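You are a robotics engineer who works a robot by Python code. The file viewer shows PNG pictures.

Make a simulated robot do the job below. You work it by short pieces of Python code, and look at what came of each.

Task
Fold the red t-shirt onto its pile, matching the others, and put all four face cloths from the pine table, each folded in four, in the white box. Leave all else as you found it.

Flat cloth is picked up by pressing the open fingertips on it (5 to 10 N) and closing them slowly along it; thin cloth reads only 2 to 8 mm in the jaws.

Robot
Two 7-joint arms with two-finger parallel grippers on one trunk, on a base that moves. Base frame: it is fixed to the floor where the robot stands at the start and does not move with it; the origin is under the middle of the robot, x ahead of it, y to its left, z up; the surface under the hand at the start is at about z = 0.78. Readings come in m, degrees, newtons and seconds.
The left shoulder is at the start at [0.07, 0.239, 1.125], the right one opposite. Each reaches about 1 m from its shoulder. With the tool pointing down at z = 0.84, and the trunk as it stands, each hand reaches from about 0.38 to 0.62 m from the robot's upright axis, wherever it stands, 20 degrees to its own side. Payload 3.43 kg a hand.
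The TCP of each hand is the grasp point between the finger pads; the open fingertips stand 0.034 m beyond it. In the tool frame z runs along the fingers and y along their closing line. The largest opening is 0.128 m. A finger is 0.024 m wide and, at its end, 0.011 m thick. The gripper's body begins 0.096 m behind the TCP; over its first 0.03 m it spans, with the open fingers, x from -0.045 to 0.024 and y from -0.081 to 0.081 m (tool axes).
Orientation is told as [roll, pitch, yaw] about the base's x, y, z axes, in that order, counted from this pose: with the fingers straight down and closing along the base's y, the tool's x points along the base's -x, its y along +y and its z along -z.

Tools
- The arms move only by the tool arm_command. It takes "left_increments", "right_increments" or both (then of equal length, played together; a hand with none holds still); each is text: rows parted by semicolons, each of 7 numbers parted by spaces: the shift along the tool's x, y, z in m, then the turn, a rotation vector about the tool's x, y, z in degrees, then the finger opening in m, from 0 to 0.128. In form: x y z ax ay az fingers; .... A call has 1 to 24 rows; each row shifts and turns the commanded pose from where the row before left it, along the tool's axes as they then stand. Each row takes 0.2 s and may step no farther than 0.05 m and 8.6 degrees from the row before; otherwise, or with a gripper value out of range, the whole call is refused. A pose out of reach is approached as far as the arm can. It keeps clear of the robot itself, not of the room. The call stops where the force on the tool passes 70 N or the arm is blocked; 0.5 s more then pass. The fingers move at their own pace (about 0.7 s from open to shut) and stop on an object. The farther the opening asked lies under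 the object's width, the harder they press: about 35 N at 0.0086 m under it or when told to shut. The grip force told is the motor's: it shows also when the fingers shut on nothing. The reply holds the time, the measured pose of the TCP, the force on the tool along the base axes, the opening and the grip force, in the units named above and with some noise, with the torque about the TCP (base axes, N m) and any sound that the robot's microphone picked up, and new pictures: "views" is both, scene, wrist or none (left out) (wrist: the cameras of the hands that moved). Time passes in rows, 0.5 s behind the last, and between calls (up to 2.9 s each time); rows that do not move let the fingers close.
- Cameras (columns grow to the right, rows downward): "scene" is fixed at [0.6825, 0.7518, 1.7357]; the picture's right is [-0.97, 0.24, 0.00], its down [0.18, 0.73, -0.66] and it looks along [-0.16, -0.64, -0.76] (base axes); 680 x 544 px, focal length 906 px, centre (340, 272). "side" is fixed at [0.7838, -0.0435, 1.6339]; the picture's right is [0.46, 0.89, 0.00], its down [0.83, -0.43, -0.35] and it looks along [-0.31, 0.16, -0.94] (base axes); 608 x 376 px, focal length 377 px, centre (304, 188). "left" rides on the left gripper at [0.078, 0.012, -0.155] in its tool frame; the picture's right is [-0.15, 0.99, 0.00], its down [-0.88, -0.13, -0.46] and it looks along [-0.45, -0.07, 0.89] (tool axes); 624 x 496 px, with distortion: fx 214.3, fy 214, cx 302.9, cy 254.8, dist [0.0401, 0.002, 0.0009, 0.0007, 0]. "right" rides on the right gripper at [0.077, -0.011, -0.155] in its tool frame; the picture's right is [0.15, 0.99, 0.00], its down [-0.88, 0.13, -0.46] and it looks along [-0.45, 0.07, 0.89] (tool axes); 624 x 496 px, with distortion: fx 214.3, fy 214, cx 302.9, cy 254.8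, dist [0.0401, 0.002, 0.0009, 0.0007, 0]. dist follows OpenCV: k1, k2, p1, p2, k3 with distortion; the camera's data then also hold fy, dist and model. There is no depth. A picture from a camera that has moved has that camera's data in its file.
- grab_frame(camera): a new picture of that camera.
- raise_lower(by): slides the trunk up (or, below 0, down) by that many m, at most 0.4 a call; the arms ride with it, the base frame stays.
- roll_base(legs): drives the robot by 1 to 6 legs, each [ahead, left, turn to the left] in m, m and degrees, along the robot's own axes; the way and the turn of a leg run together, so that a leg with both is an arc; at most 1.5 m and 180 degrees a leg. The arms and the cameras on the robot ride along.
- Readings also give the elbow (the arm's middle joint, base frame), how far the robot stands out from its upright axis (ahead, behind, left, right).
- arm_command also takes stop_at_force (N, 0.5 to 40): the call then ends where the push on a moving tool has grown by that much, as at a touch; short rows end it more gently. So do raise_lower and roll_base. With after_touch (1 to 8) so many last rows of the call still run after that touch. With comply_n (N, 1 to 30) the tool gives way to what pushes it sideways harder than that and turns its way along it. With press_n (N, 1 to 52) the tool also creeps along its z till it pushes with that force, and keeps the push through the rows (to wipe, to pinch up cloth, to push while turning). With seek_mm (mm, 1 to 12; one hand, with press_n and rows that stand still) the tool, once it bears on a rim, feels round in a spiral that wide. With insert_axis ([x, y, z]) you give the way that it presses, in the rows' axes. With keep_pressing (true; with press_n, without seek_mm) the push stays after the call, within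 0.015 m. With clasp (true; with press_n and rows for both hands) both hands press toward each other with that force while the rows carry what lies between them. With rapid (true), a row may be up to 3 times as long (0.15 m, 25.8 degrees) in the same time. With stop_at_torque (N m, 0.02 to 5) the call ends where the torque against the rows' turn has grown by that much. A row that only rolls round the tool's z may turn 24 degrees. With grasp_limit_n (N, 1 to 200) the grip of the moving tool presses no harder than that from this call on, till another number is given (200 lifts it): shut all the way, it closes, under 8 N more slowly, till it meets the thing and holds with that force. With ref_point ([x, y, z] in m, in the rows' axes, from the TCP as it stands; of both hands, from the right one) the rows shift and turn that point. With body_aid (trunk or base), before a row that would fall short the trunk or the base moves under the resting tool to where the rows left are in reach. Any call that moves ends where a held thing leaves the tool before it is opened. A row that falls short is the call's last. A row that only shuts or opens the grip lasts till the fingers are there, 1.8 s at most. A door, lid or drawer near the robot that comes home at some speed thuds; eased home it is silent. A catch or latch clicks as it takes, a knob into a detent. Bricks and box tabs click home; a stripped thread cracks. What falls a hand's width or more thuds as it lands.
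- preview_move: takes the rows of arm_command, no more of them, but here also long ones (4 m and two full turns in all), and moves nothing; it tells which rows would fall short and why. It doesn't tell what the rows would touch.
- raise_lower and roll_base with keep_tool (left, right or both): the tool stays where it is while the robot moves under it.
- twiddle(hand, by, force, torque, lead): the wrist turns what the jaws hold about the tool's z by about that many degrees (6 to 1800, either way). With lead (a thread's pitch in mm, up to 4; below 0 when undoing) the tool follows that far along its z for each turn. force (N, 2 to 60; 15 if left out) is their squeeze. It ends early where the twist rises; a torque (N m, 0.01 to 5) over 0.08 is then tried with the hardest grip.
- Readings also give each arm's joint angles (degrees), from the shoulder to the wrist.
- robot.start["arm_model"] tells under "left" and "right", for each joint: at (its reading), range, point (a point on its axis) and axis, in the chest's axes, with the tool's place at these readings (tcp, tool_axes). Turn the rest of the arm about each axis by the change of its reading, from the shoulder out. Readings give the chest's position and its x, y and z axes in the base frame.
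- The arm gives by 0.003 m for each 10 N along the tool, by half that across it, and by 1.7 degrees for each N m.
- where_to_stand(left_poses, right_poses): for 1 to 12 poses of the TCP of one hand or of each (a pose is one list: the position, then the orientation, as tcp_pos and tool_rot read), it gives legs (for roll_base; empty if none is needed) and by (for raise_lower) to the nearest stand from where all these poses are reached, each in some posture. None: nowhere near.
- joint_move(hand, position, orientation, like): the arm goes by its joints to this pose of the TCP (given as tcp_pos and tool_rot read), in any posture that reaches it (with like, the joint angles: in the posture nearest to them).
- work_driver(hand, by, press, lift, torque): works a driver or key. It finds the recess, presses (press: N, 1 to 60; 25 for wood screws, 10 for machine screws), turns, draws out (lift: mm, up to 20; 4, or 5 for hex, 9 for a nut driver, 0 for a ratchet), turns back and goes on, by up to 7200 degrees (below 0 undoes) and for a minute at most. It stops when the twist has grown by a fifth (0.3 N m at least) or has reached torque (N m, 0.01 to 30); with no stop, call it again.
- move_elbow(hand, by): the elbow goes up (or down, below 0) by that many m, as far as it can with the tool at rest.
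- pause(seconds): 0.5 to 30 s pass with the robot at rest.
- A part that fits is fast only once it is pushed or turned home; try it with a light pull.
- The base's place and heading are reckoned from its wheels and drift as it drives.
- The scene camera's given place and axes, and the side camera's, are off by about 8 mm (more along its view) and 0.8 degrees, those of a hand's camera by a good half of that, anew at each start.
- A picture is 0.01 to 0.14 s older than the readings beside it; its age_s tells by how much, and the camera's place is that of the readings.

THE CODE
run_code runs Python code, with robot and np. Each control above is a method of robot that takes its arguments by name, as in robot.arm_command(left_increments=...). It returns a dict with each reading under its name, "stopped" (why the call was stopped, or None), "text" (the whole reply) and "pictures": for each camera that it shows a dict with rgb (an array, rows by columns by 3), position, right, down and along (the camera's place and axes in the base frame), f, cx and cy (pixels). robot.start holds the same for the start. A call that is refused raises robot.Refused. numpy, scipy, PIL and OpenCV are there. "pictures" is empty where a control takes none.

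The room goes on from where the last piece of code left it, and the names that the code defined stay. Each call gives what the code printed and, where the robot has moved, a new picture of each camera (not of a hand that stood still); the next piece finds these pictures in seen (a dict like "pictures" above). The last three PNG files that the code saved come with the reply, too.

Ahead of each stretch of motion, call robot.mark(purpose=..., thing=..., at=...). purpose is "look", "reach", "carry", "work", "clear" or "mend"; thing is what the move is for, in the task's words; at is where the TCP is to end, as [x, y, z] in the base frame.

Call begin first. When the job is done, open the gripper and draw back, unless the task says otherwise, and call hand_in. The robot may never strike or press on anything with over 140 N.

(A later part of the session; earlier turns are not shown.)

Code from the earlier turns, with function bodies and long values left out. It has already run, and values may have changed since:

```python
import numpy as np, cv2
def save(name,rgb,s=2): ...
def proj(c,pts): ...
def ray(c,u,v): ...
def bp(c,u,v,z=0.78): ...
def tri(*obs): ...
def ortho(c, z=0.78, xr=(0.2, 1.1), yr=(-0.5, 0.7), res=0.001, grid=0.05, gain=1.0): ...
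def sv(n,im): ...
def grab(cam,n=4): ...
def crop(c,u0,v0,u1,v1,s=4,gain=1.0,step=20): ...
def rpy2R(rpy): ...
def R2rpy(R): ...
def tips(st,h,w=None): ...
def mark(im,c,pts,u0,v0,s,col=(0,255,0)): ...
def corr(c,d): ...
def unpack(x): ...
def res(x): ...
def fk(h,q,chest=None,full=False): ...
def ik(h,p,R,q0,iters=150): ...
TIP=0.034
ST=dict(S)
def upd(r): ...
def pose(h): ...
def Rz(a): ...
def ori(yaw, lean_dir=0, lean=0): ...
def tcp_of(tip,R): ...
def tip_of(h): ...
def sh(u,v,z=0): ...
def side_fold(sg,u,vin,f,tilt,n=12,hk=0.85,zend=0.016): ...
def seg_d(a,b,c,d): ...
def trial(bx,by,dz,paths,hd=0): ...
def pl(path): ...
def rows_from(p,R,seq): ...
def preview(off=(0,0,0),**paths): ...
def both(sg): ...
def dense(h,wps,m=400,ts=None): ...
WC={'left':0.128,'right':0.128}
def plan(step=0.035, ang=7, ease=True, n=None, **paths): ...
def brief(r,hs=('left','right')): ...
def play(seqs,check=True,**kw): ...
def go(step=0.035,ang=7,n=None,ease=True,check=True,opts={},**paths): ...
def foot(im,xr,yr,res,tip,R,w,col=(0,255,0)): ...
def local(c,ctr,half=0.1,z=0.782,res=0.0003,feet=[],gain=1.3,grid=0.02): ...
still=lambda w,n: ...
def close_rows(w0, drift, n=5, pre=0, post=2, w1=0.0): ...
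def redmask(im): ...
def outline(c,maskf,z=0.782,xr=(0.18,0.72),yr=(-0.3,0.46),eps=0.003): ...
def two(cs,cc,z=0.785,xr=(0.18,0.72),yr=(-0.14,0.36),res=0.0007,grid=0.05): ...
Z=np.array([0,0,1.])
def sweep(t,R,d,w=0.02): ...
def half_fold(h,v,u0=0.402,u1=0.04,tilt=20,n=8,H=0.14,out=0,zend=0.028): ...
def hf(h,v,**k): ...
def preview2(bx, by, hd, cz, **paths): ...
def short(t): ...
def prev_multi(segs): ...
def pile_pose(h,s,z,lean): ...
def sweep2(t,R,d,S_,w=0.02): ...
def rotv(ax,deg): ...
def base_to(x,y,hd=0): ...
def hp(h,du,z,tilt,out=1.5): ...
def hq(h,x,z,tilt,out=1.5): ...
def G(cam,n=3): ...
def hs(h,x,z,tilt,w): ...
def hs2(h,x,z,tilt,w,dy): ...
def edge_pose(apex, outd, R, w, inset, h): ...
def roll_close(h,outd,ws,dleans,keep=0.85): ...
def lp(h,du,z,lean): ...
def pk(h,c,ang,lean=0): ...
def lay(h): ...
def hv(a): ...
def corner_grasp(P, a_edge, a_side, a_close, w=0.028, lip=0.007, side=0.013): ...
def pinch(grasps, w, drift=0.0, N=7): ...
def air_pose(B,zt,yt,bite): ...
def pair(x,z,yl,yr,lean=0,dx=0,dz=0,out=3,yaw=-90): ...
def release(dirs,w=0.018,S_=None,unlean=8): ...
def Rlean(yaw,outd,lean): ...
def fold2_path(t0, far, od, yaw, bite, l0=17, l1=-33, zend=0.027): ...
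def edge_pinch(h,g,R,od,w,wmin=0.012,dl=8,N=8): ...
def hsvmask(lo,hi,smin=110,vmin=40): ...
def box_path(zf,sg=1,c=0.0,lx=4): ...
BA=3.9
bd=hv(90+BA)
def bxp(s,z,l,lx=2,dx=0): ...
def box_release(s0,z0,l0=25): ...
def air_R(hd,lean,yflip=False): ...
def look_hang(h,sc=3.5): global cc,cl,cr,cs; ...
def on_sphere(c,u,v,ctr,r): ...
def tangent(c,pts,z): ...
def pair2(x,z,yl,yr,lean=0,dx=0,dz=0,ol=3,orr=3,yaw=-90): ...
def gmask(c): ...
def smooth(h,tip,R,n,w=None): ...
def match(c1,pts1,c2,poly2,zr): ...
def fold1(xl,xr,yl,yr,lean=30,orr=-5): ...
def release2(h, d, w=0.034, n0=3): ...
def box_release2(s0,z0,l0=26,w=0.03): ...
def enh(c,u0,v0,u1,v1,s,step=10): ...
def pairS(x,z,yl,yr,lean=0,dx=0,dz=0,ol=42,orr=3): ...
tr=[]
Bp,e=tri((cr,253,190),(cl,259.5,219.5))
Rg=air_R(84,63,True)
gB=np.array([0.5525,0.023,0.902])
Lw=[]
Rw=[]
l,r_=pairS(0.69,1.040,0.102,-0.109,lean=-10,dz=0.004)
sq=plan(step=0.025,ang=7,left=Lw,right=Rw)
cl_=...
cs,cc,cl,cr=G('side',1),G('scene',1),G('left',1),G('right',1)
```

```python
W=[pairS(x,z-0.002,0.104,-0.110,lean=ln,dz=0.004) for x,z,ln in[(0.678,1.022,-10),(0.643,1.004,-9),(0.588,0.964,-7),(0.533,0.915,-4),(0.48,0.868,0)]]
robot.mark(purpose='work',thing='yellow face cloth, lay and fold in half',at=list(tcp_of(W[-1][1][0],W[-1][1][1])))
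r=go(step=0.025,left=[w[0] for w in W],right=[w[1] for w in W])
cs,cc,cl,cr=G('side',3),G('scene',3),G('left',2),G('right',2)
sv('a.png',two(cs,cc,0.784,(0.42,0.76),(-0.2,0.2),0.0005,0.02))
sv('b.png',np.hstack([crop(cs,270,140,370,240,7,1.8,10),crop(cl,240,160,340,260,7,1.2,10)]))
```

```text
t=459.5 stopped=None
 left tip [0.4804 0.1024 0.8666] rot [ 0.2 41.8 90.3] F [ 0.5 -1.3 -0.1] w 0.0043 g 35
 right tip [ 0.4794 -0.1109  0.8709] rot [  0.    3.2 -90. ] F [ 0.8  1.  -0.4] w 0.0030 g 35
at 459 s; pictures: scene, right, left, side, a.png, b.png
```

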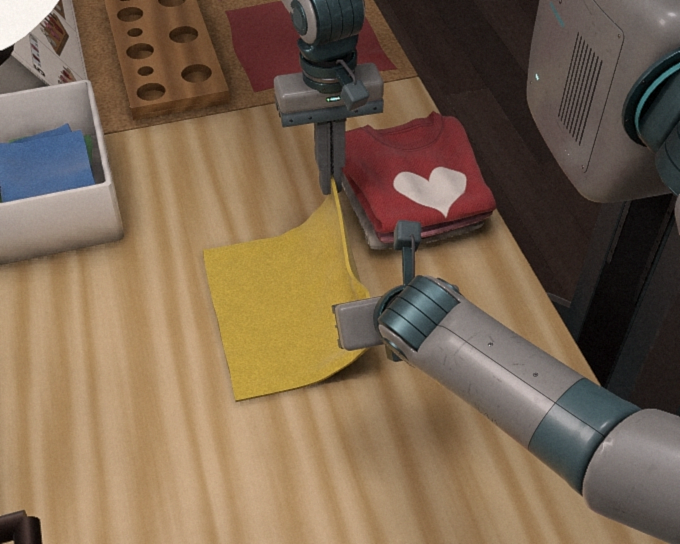

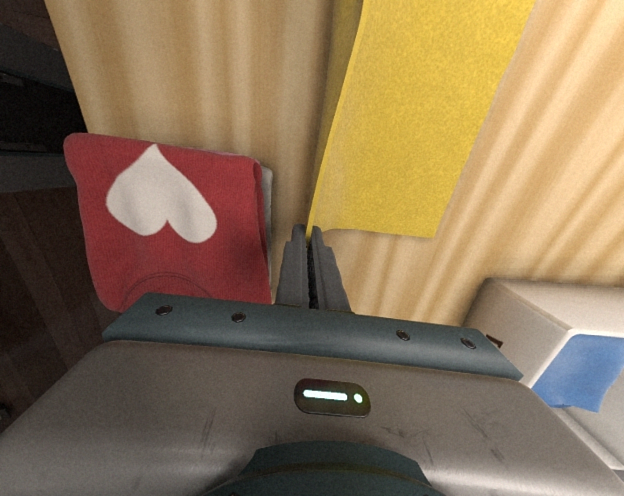

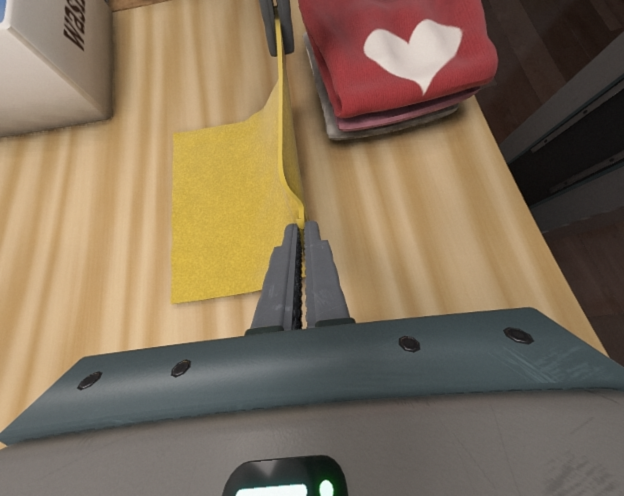

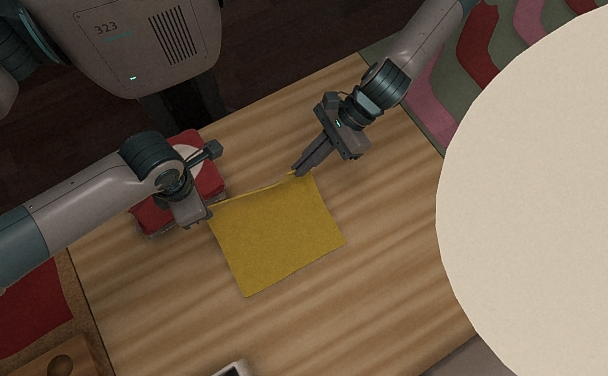

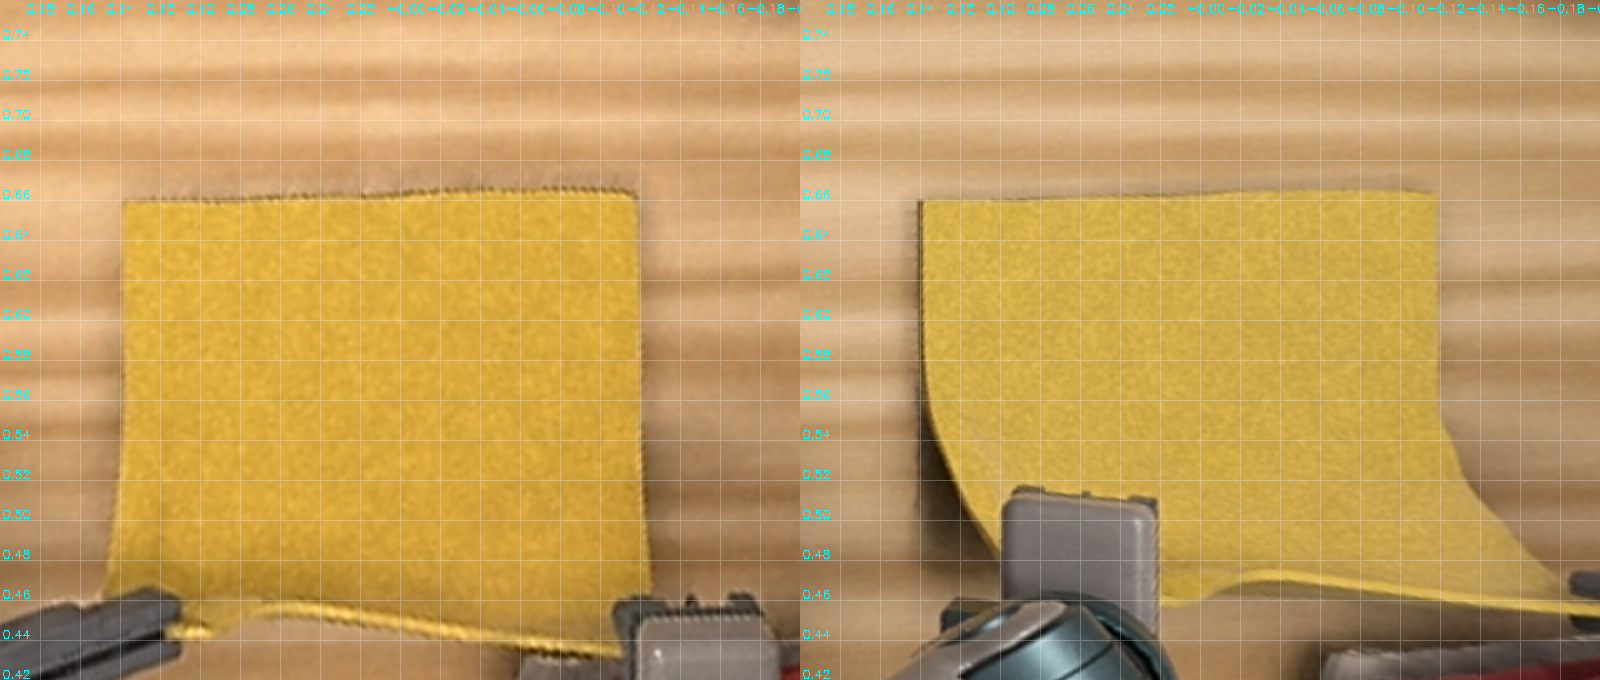

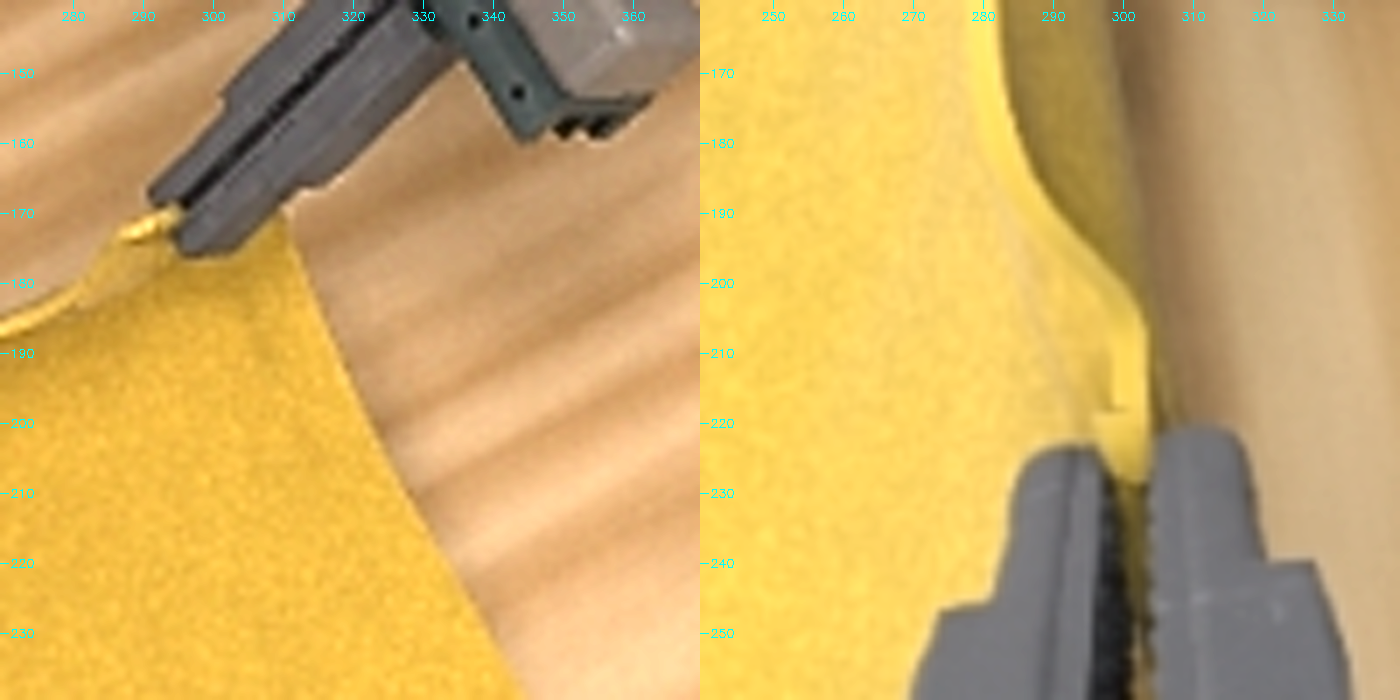

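```python
ya=1.3; ex=hv(ya); ey=hv(ya+90)
tl0,tr0=tip_of('left'),tip_of('right'); tl1=np.array([0.626,0.104,0.804]); tr1=np.array([0.634,-0.107,0.799]); Lw=[];Rw=[]
for f,z,ln in[(0.18,0.876,0.15),(0.47,0.873,0.42),(0.76,0.843,0.75),(1,0.799,1)]:
    g=min(1,1.4*f); Rq=Rz(ya*g)@rotv([0,1,0],30*ln)
    a=tl0+(tl1-tl0)*np.array([f,g,0]); a[2]=z+0.005*f; b=tr0+(tr1-tr0)*np.array([f,g,0]); b[2]=z
    Lw.append((a,Rq@ori(90,90,42),0)); Rw.append((b,Rq@ori(-90,-90,3-7*ln),0))
r=go(step=0.022,left=Lw,right=Rw)
cs=G('side',2); sv('c.png',ortho(cs,0.79,(0.48,0.72),(-0.16,0.2),0.00045,0.02,1.6))
sr=release2('right',ex,w=0.026)
t=tip_of('left'); R=pose('left')[1]; up=R[:,1]*np.sign(R[2,1]); w0=0.004; w=0.034; sl=[]
for f in(0.35,0.7,1.0,1.0):
    ww=w0+(w-w0)*f; sl.append((tcp_of(t+up*(ww-w0)/2*0.8+Z*0.001*f,R),R,ww))
t1=t+up*(w-w0)/2*0.8+Z*0.001; d=hv(55)
for a,b,u in[(0.006,0.0,1),(0.018,0.0,4),(0.033,-0.001,8),(0.049,-0.001,12),(0.064,0.005,16),(0.075,0.02,20),(0.08,0.04,23)]:
    R2=rotv(ey,-u)@rotv(ex,u*0.4)@R; sl.append((tcp_of(t1+d*a+Z*b,R2),R2,w))
if not r['stopped']:
    robot.mark(purpose='clear',thing='yellow face cloth',at=list(sr[-1][0]))
    r=play({'left':sl,'right':sr})
cs,cc,cl,cr=G('side',3),G('scene',3),G('left',2),G('right',2)
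sv('a.png',two(cs,cc,0.79,(0.48,0.72),(-0.16,0.2),0.00045,0.02))
sv('b.png',crop(cl,240,90,440,290,4,1.1,10))
```

```text
t=462.2 stopped=None
 left tip [0.6255 0.1043 0.8038] rot [ 37.7  35.7 115.6] F [ 0.8 -0.9  0.6] w 0.0043 g 35
 right tip [ 0.6335 -0.1067  0.7987] rot [-30.   -3.7 -86.4] F [ 0.   1.2 -0.8] w 0.0029 g 35
t=465.0 stopped=None
 left tip [0.6617 0.17   0.85  ] rot [ 7.6 33.3 99.9] F [ 0.  -1.  -0.5] w 0.0342 g 0
 right tip [ 0.696  -0.1057  0.8449] rot [-10.1  -4.  -87.9] F [ 0.  -0.2 -0.5] w 0.0259 g 0
at 465 s; pictures: scene, right, left, side, c.png, a.png, b.png
```

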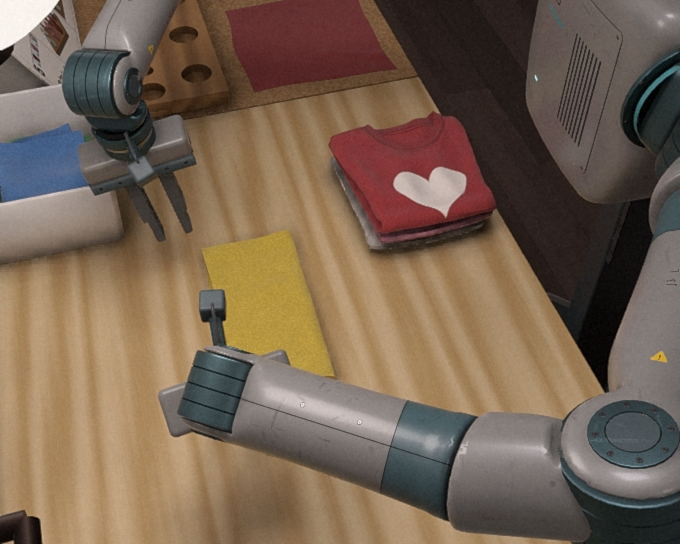

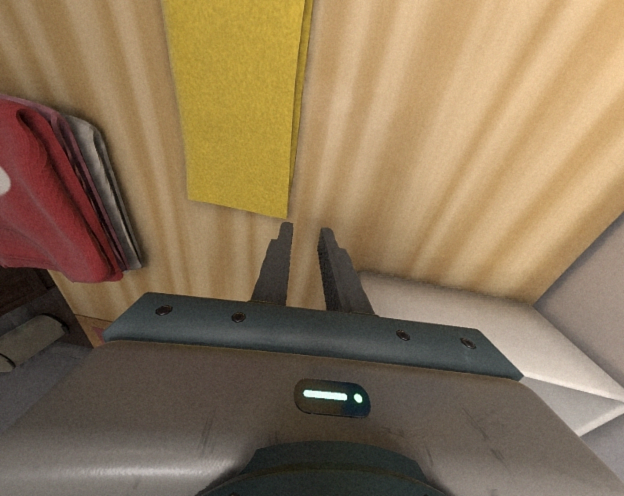

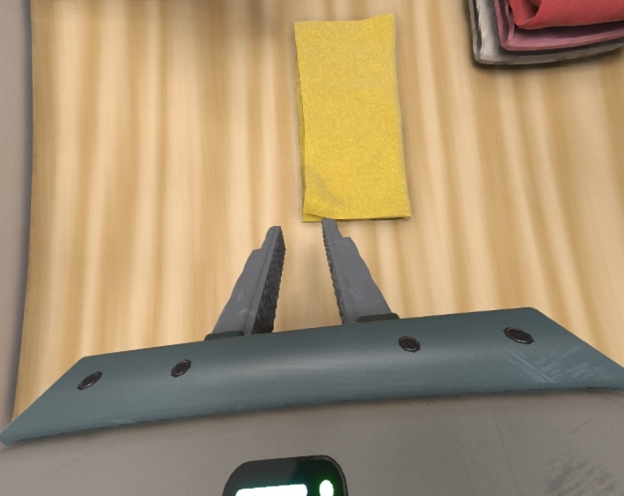

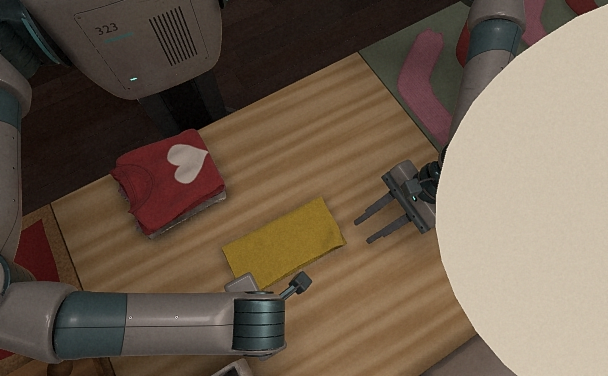

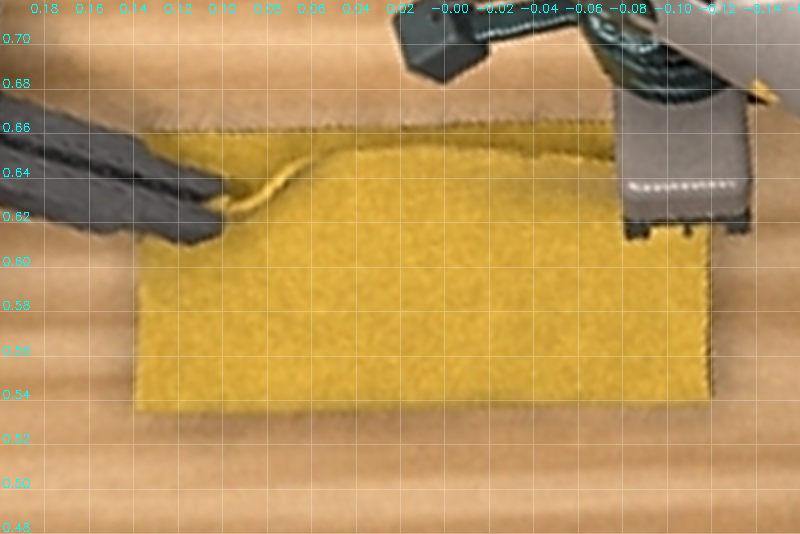

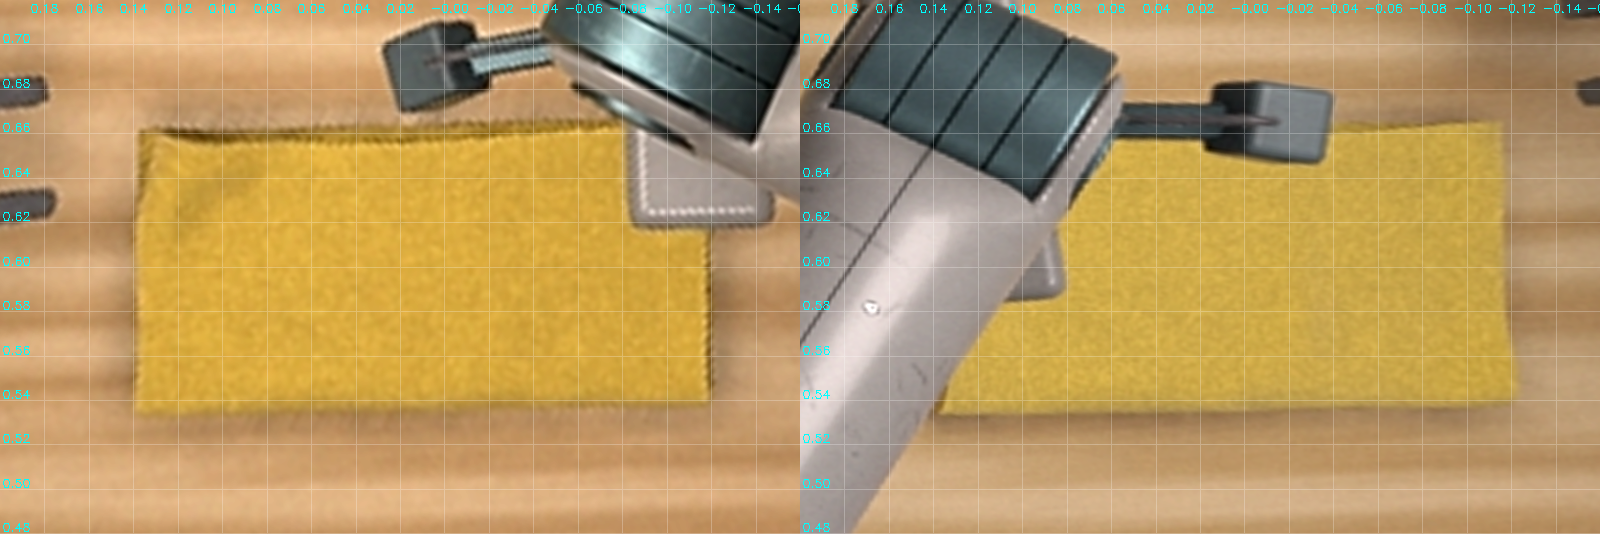

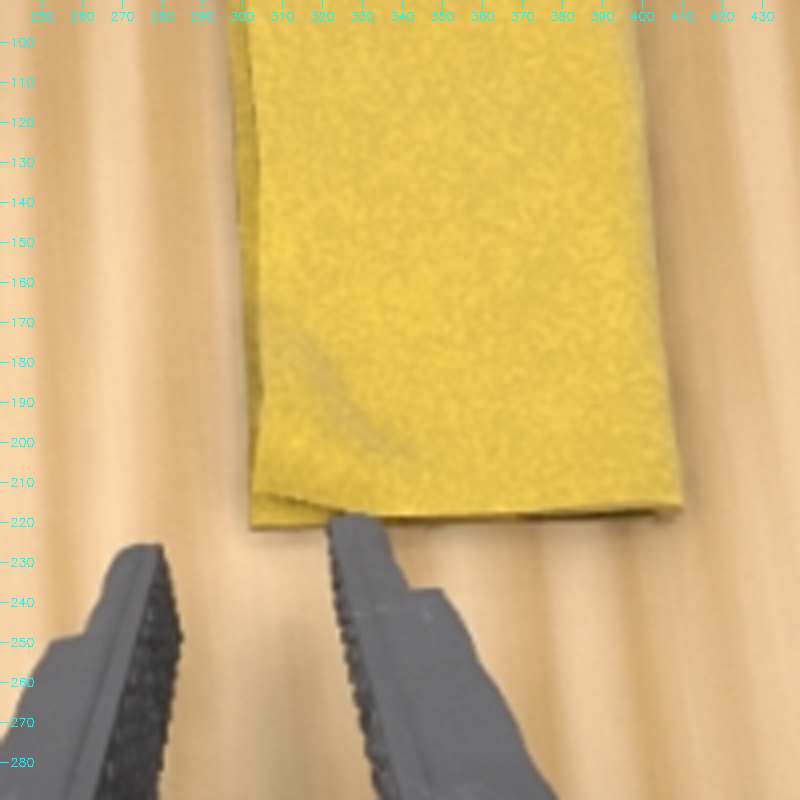

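```python
ya=1.0; od=hv(ya+90); Re=Rlean(ya,od,9); g=edge_pose(np.array([0.599,0.138]),od,Re,0.0345,0.0285,0.008)
robot.mark(purpose='reach',thing='yellow face cloth, end of the strip',at=list(tcp_of(g,Re)))
r=go(step=0.035,left=[(np.array([0.628,0.155,0.858]),ori(52,90,20),0.0345),(g+np.array([0,0.004,0.04]),Re,0.0345)],
     right=[(np.array([0.655,-0.225,0.90]),rotv([0,1,0],3)@ori(-48),0.034),(np.array([0.60,-0.40,0.93]),ori(0),0.042)])
cs,cc,cl,cr=G('side',2),G('scene',2),G('left',3),G('right',1)
sv('b.png',local(cl,(0.60,0.11),0.1,0.788,0.0003,feet=[(g,Re,0.0345)],gain=1.1))
```

```text
t=469.6 stopped=None
 left tip [0.5989 0.1298 0.826 ] rot [-9.3  0.1  1.1] F [ 0.7 -0.2 -0.2] w 0.0342 g 0
 right tip [ 0.5998 -0.3995  0.9311] rot [ 0.   0.1 -0.1] F [0.4 0.  0.1] w 0.0409 g 0
at 470 s; pictures: scene, right, left, side, b.png
```

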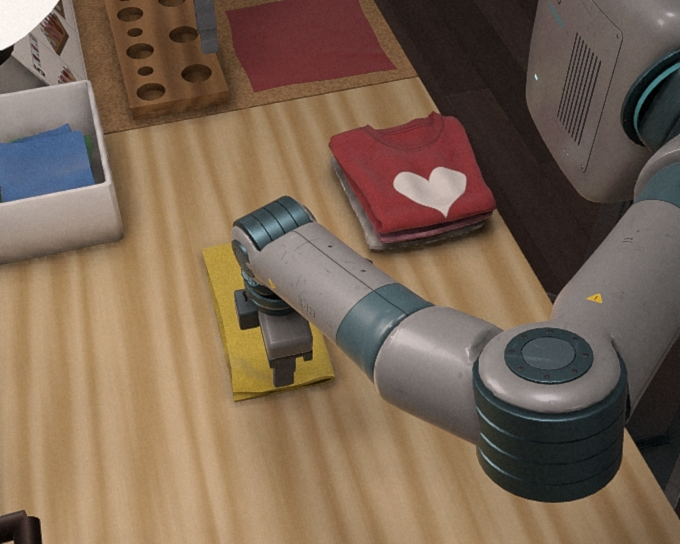

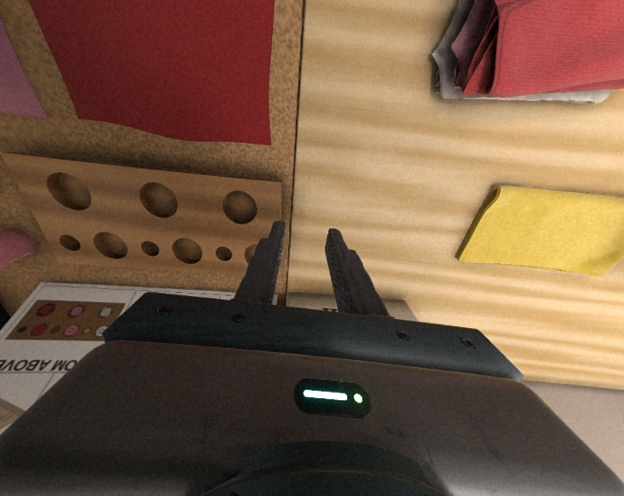

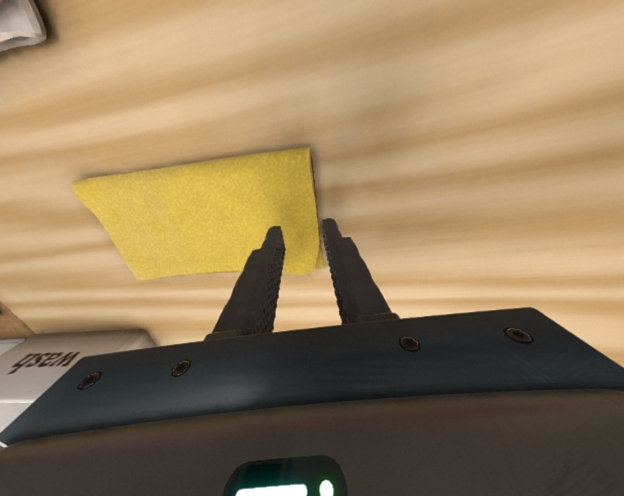

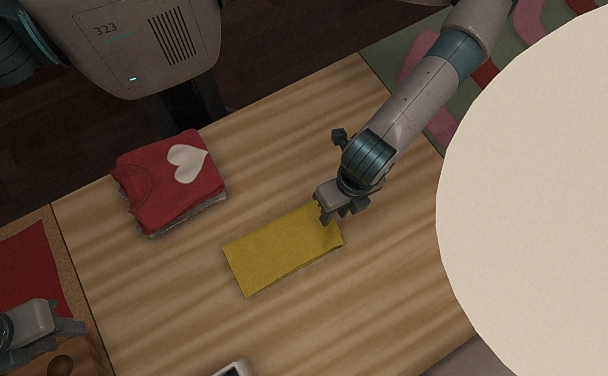

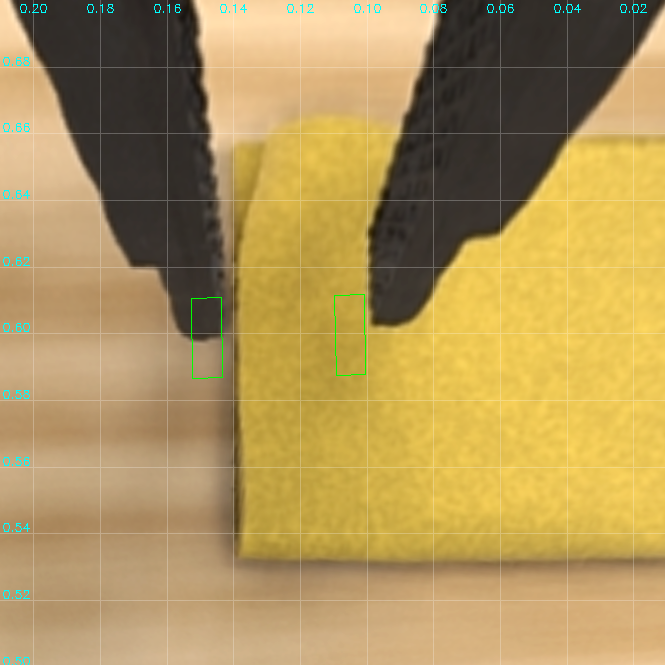

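```python
g=edge_pose(np.array([0.597,0.139]),od,Re,0.0345,0.0285,0.008)
r=edge_pinch('left',g,Re,od,0.0345)
cs,cl=G('side',3),G('left',2); sv('c.png',np.hstack([crop(cl,230,150,380,300,4,1.1,10),ortho(cs,0.788,(0.48,0.72),(-0.16,0.2),0.0004,0.02,1.6)[:600]]))
```

```text
t=470.8 stopped=None
 left tip [0.5973 0.1274 0.7916] rot [-8.8  0.   1.1] F [ 0.1 -0.1 -0.2] w 0.0342 g 0
t=471.9 stopped=None
 left tip [0.5974 0.1268 0.7845] rot [-8.6 -0.1  1.1] F [ 0.   2.3 10.3] w 0.0343 g 0
t=473.7 stopped=None
 left tip [0.5977 0.1164 0.7848] rot [-16.5   0.    1.2] F [-0.2  2.2  6. ] w 0.0093 g 35
at 474 s; pictures: scene, left, side, c.png
```

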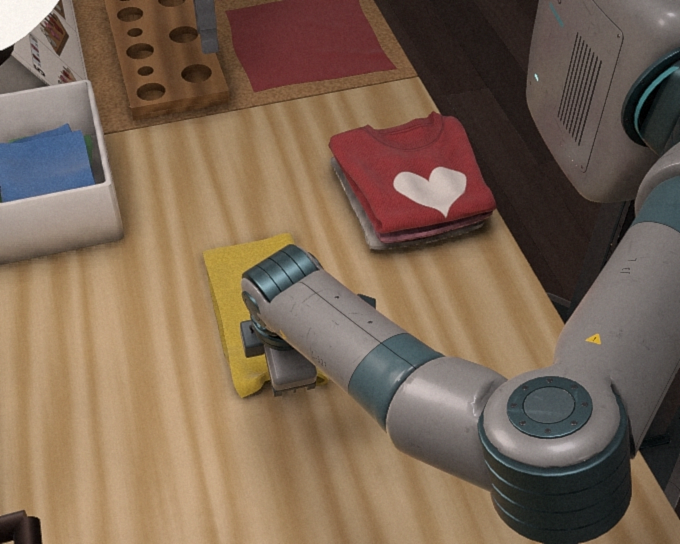

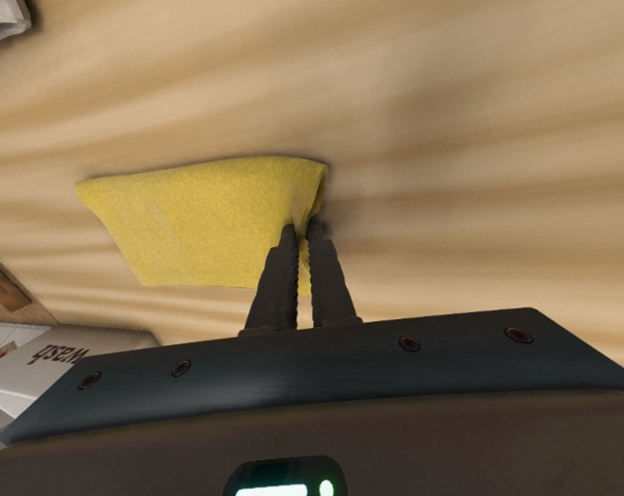

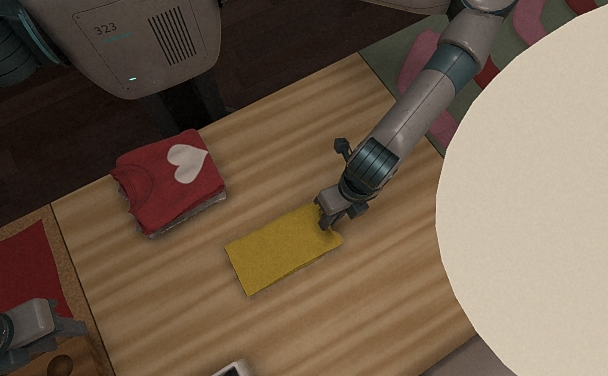

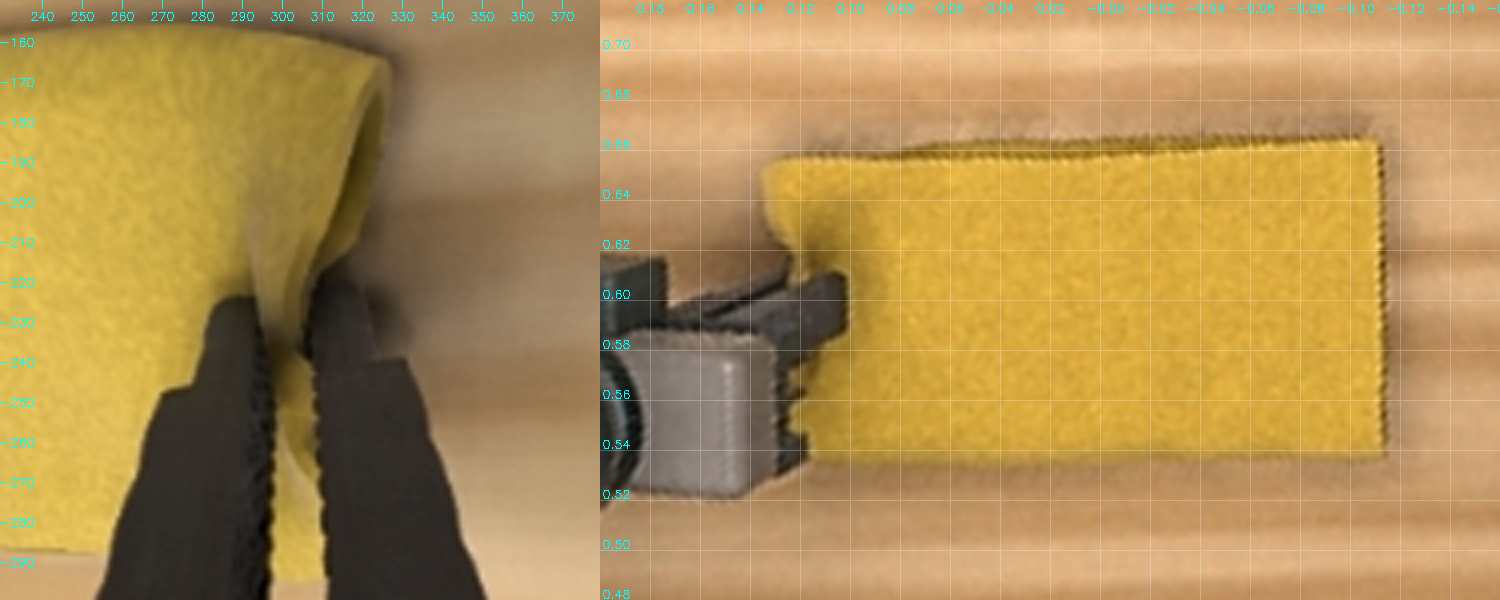

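```python
W=fold2_path(tip_of('left'),(0.601,-0.111),od,ya,0.031,zend=0.025)
robot.mark(purpose='work',thing='yellow face cloth, second fold',at=list(tcp_of(W[-1][0],W[-1][1])))
r=go(step=0.024,left=W)
cs=G('side',2); sv('c.png',ortho(cs,0.795,(0.50,0.70),(-0.18,0.08),0.0004,0.02,1.6))
if not r['stopped']:
    sq=release2('left',-od,w=0.044)
    robot.mark(purpose='clear',thing='yellow face cloth',at=list(sq[-1][0]))
    r=play({'left':sq})
cs,cc,cl,cr=G('side',3),G('scene',3),G('left',2),G('right',2)
sv('a.png',two(cs,cc,0.795,(0.50,0.70),(-0.18,0.08),0.00035,0.02))
sv('b.png',np.hstack([crop(cl,260,110,480,280,4,1.1,20),crop(cr,420,140,620,310,4,1.1,20)]))
```

```text
t=477.3 stopped=None
 left tip [ 0.5992 -0.082   0.8034] rot [32.7 -0.2  0.7] F [-0.2  0.1  0.8] w 0.0090 g 34
t=480.8 stopped=None
 left tip [ 0.6011 -0.139   0.8526] rot [12.8 -0.1  0.7] F [ 0.  -0.3 -0.7] w 0.0444 g 0
at 481 s; pictures: scene, left, side, c.png, a.png, b.png
```

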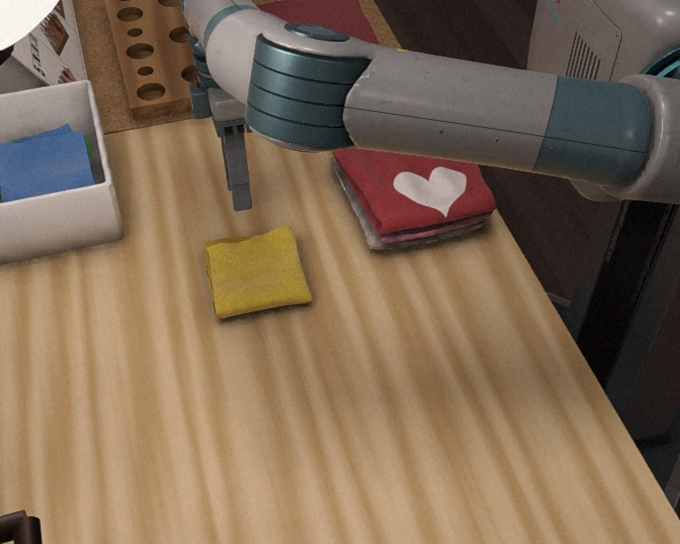

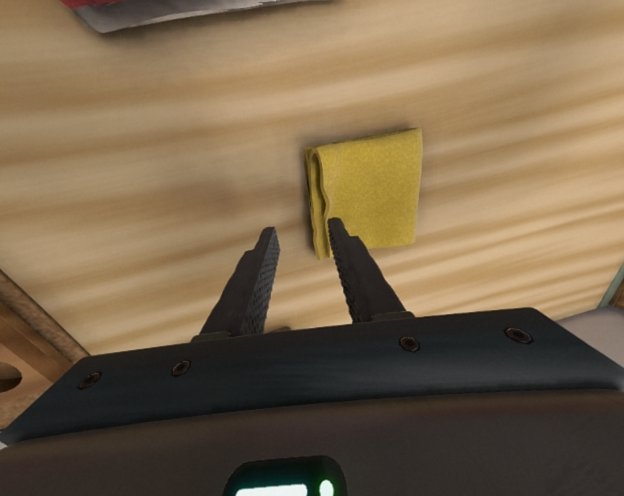

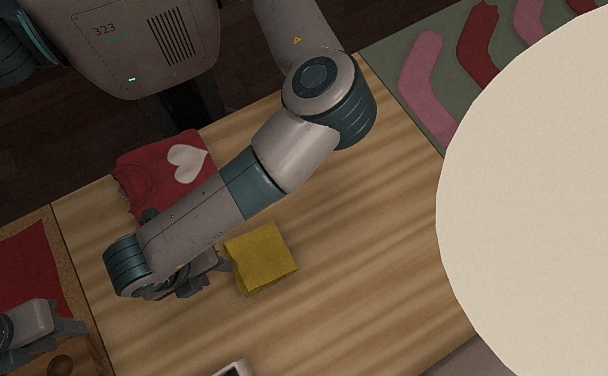

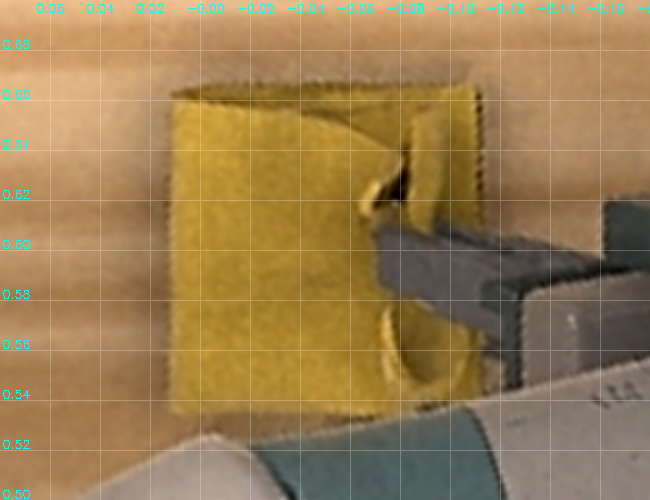

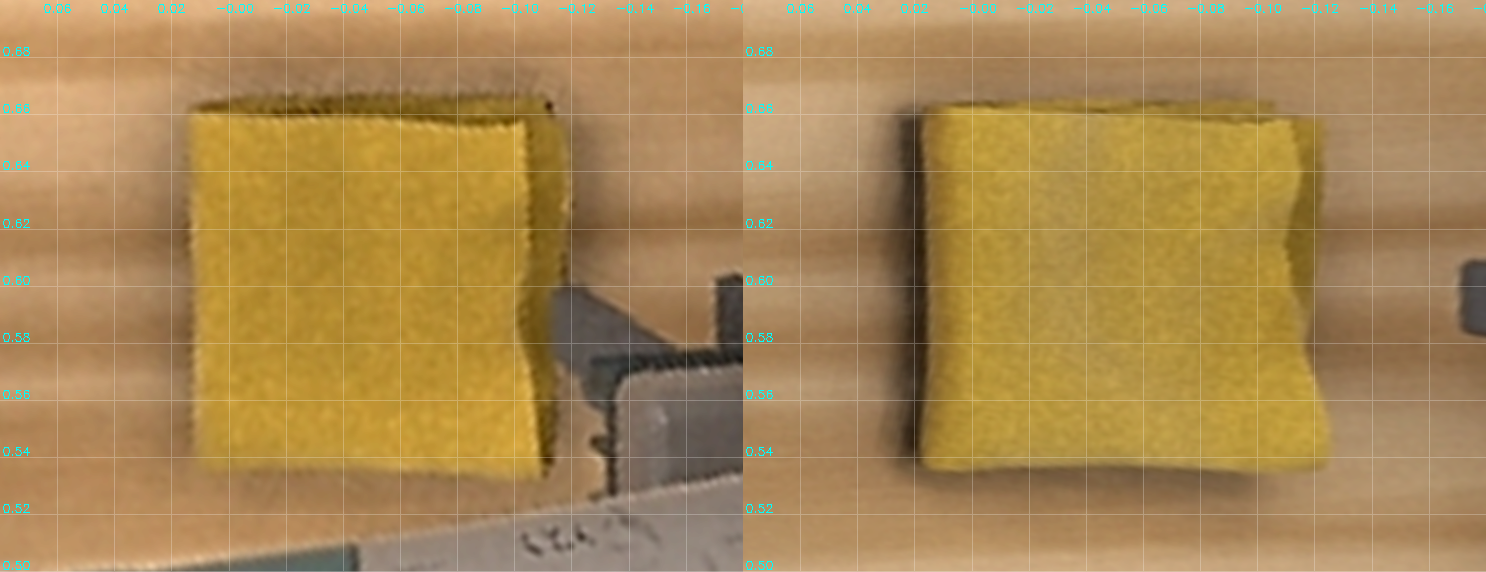

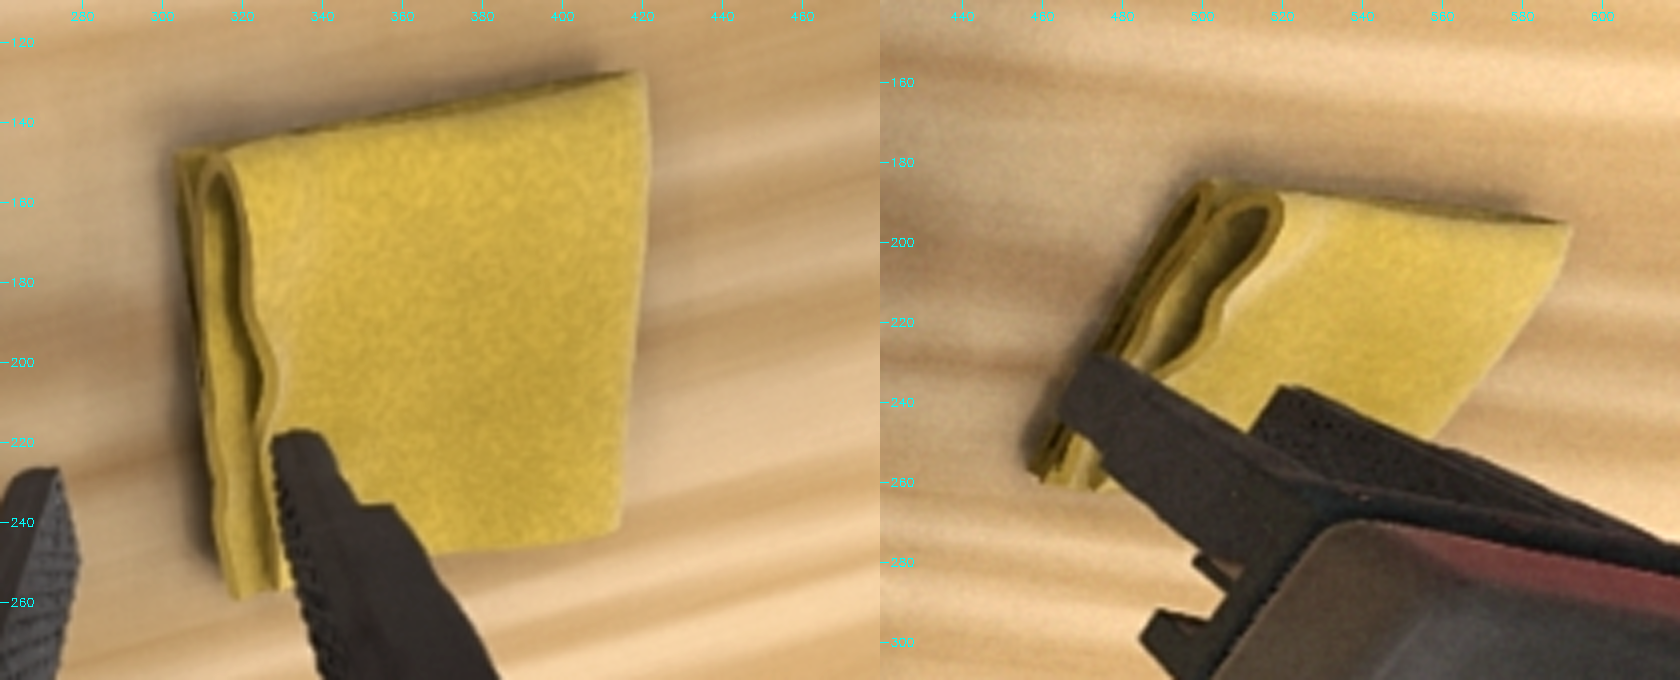

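```python
ya=0.5; od=hv(90+ya); Rp=Rlean(ya,od,17); gp=edge_pose(np.array([0.599,0.013]),od,Rp,0.042,0.033,0.015); print(gp)
WC['left']=0.044; WC['right']=0.042
robot.mark(purpose='reach',thing='folded yellow face cloth',at=list(tcp_of(gp,Rp)))
r=go(step=0.04,left=[(np.array([0.595,0.01,0.895]),ori(1,-90,4),0.05),(np.array([0.565,0.19,0.945]),ori(1),0.06),(np.array([0.52,0.33,0.98]),ori(1),0.07)],
   right=[(np.array([0.60,-0.335,0.925]),ori(0),0.042),(np.array([0.599,-0.15,0.89]),Rlean(0,od,7),0.042),(gp+np.array([0,0.008,0.05]),Rp,0.042)])
cs,cc,cl,cr=G('side',2),G('scene',2),G('left',2),G('right',2)
sv('a.png',local(cr,(0.599,-0.04),0.1,0.795,0.0003,feet=[(gp,Rp,0.042)],gain=1.1))
```

```text
[0.5991 0.0001 0.7889]
t=485.4 stopped=None
 left tip [0.5186 0.3303 0.9792] rot [-0.1  0.3  1.1] F [ 0.4 -0.2 -0.4] w 0.0704 g 0
 right tip [0.5993 0.0083 0.8382] rot [-17.2  -0.1   0.4] F [-0.5 -1.7 -0.2] w 0.0409 g 0
at 485 s; pictures: scene, right, left, side, a.png
```

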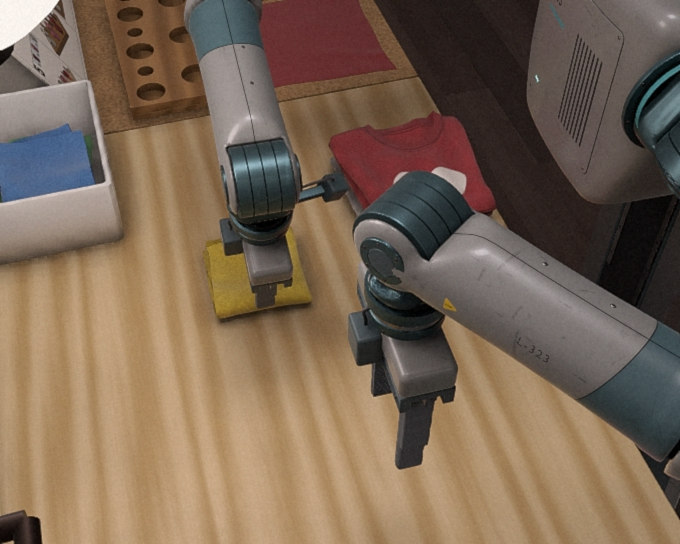

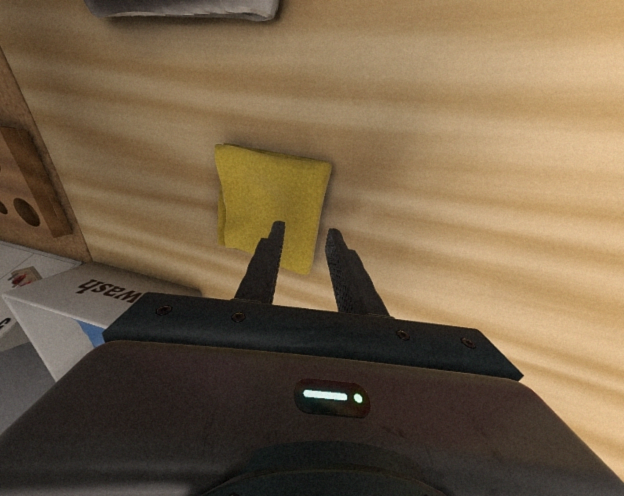

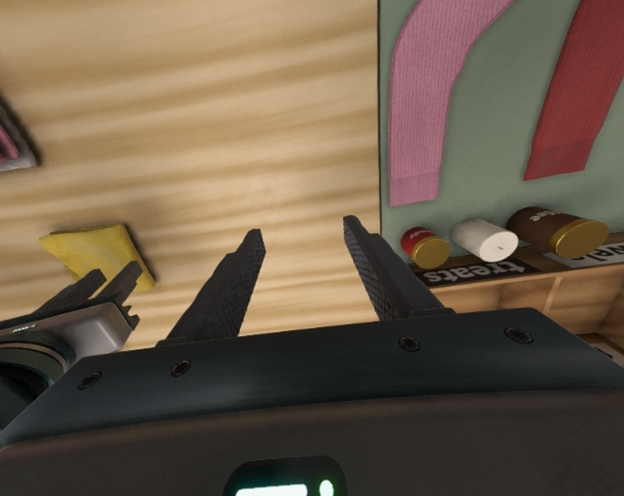

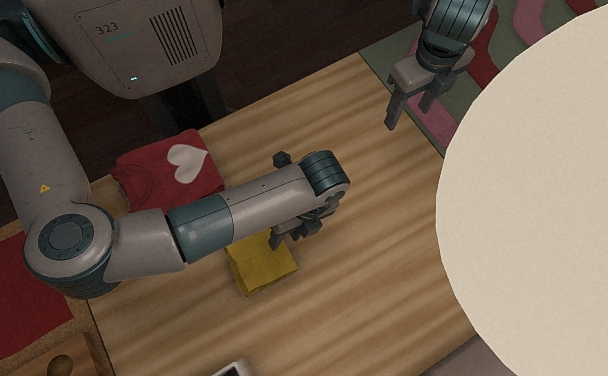

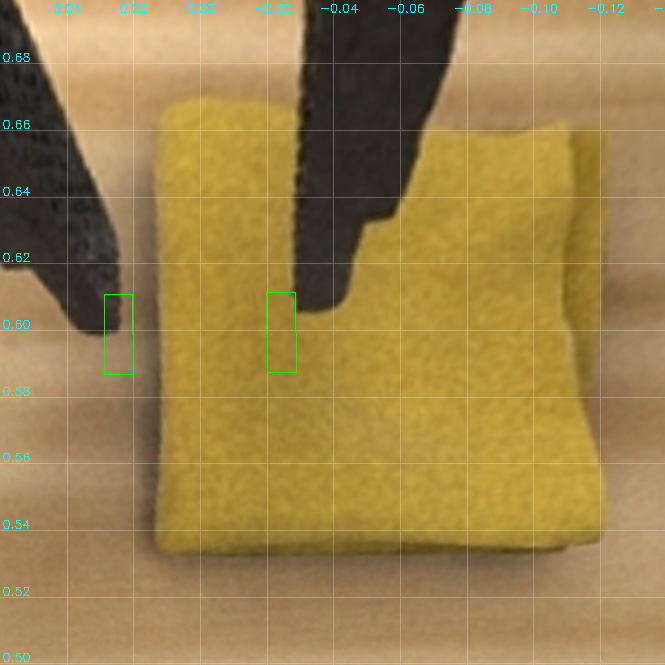

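```python
gp=edge_pose(np.array([0.599,0.0125]),od,Rp,0.041,0.033,0.015)
r=edge_pinch('right',gp,Rp,od,0.041,wmin=0.017,dl=10)
cr=G('right',2); sv('c.png',crop(cr,200,130,380,300,4,1.1,20))
t0=tip_of('right')
if ST['right_width']>0.007:
    robot.mark(purpose='carry',thing='folded yellow face cloth to the white box',at=list(tcp_of(*bxp(-0.05,1.005,18,4)[:2])))
    Rw=[(t0+np.array([0,-0.012,0.05]),Rlean(ya,od,22),0),(t0+np.array([0.01,-0.05,0.135]),Rlean(ya,od,12),0),(np.array([0.68,-0.14,1.01]),Rlean(2,od,8),0),
        (np.array([0.79,-0.24,1.04]),rotv([0,1,0],-5)@Rlean(BA,bd,10),0),bxp(-0.03,1.032,14,6,-0.003),bxp(-0.05,1.005,18,4,-0.003)]
    r=go(step=0.03,right=Rw)
cs,cc,cr=G('side',1),G('scene',2),G('right',2)
sv('a.png',np.hstack([crop(cc,0,0,170,210,4,1.4,20),crop(cr,190,110,400,320,4,1.3,20)]))
```

```text
t=486.6 stopped=None
 right tip [ 0.5992 -0.0011  0.7947] rot [-17.2  -0.1   0.3] F [-0.5 -1.7  0.7] w 0.0409 g 0
t=487.8 stopped=None
 right tip [ 0.5988 -0.0029  0.7891] rot [-16.9  -0.1   0.4] F [-1.1 -1.4 11.4] w 0.0405 g 0
t=490.2 stopped=None
 right tip [ 0.5986 -0.0146  0.7912] rot [-27.    0.2   0.7] F [-2.  -1.1  9.7] w 0.0085 g 35
t=495.1 stopped=None
 right tip [ 0.8664 -0.3345  1.0023] rot [-18.   -4.2   4. ] F [-0.5 -2.   0. ] w 0.0081 g 35
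at 496 s; pictures: scene, right, side, c.png, a.png
```

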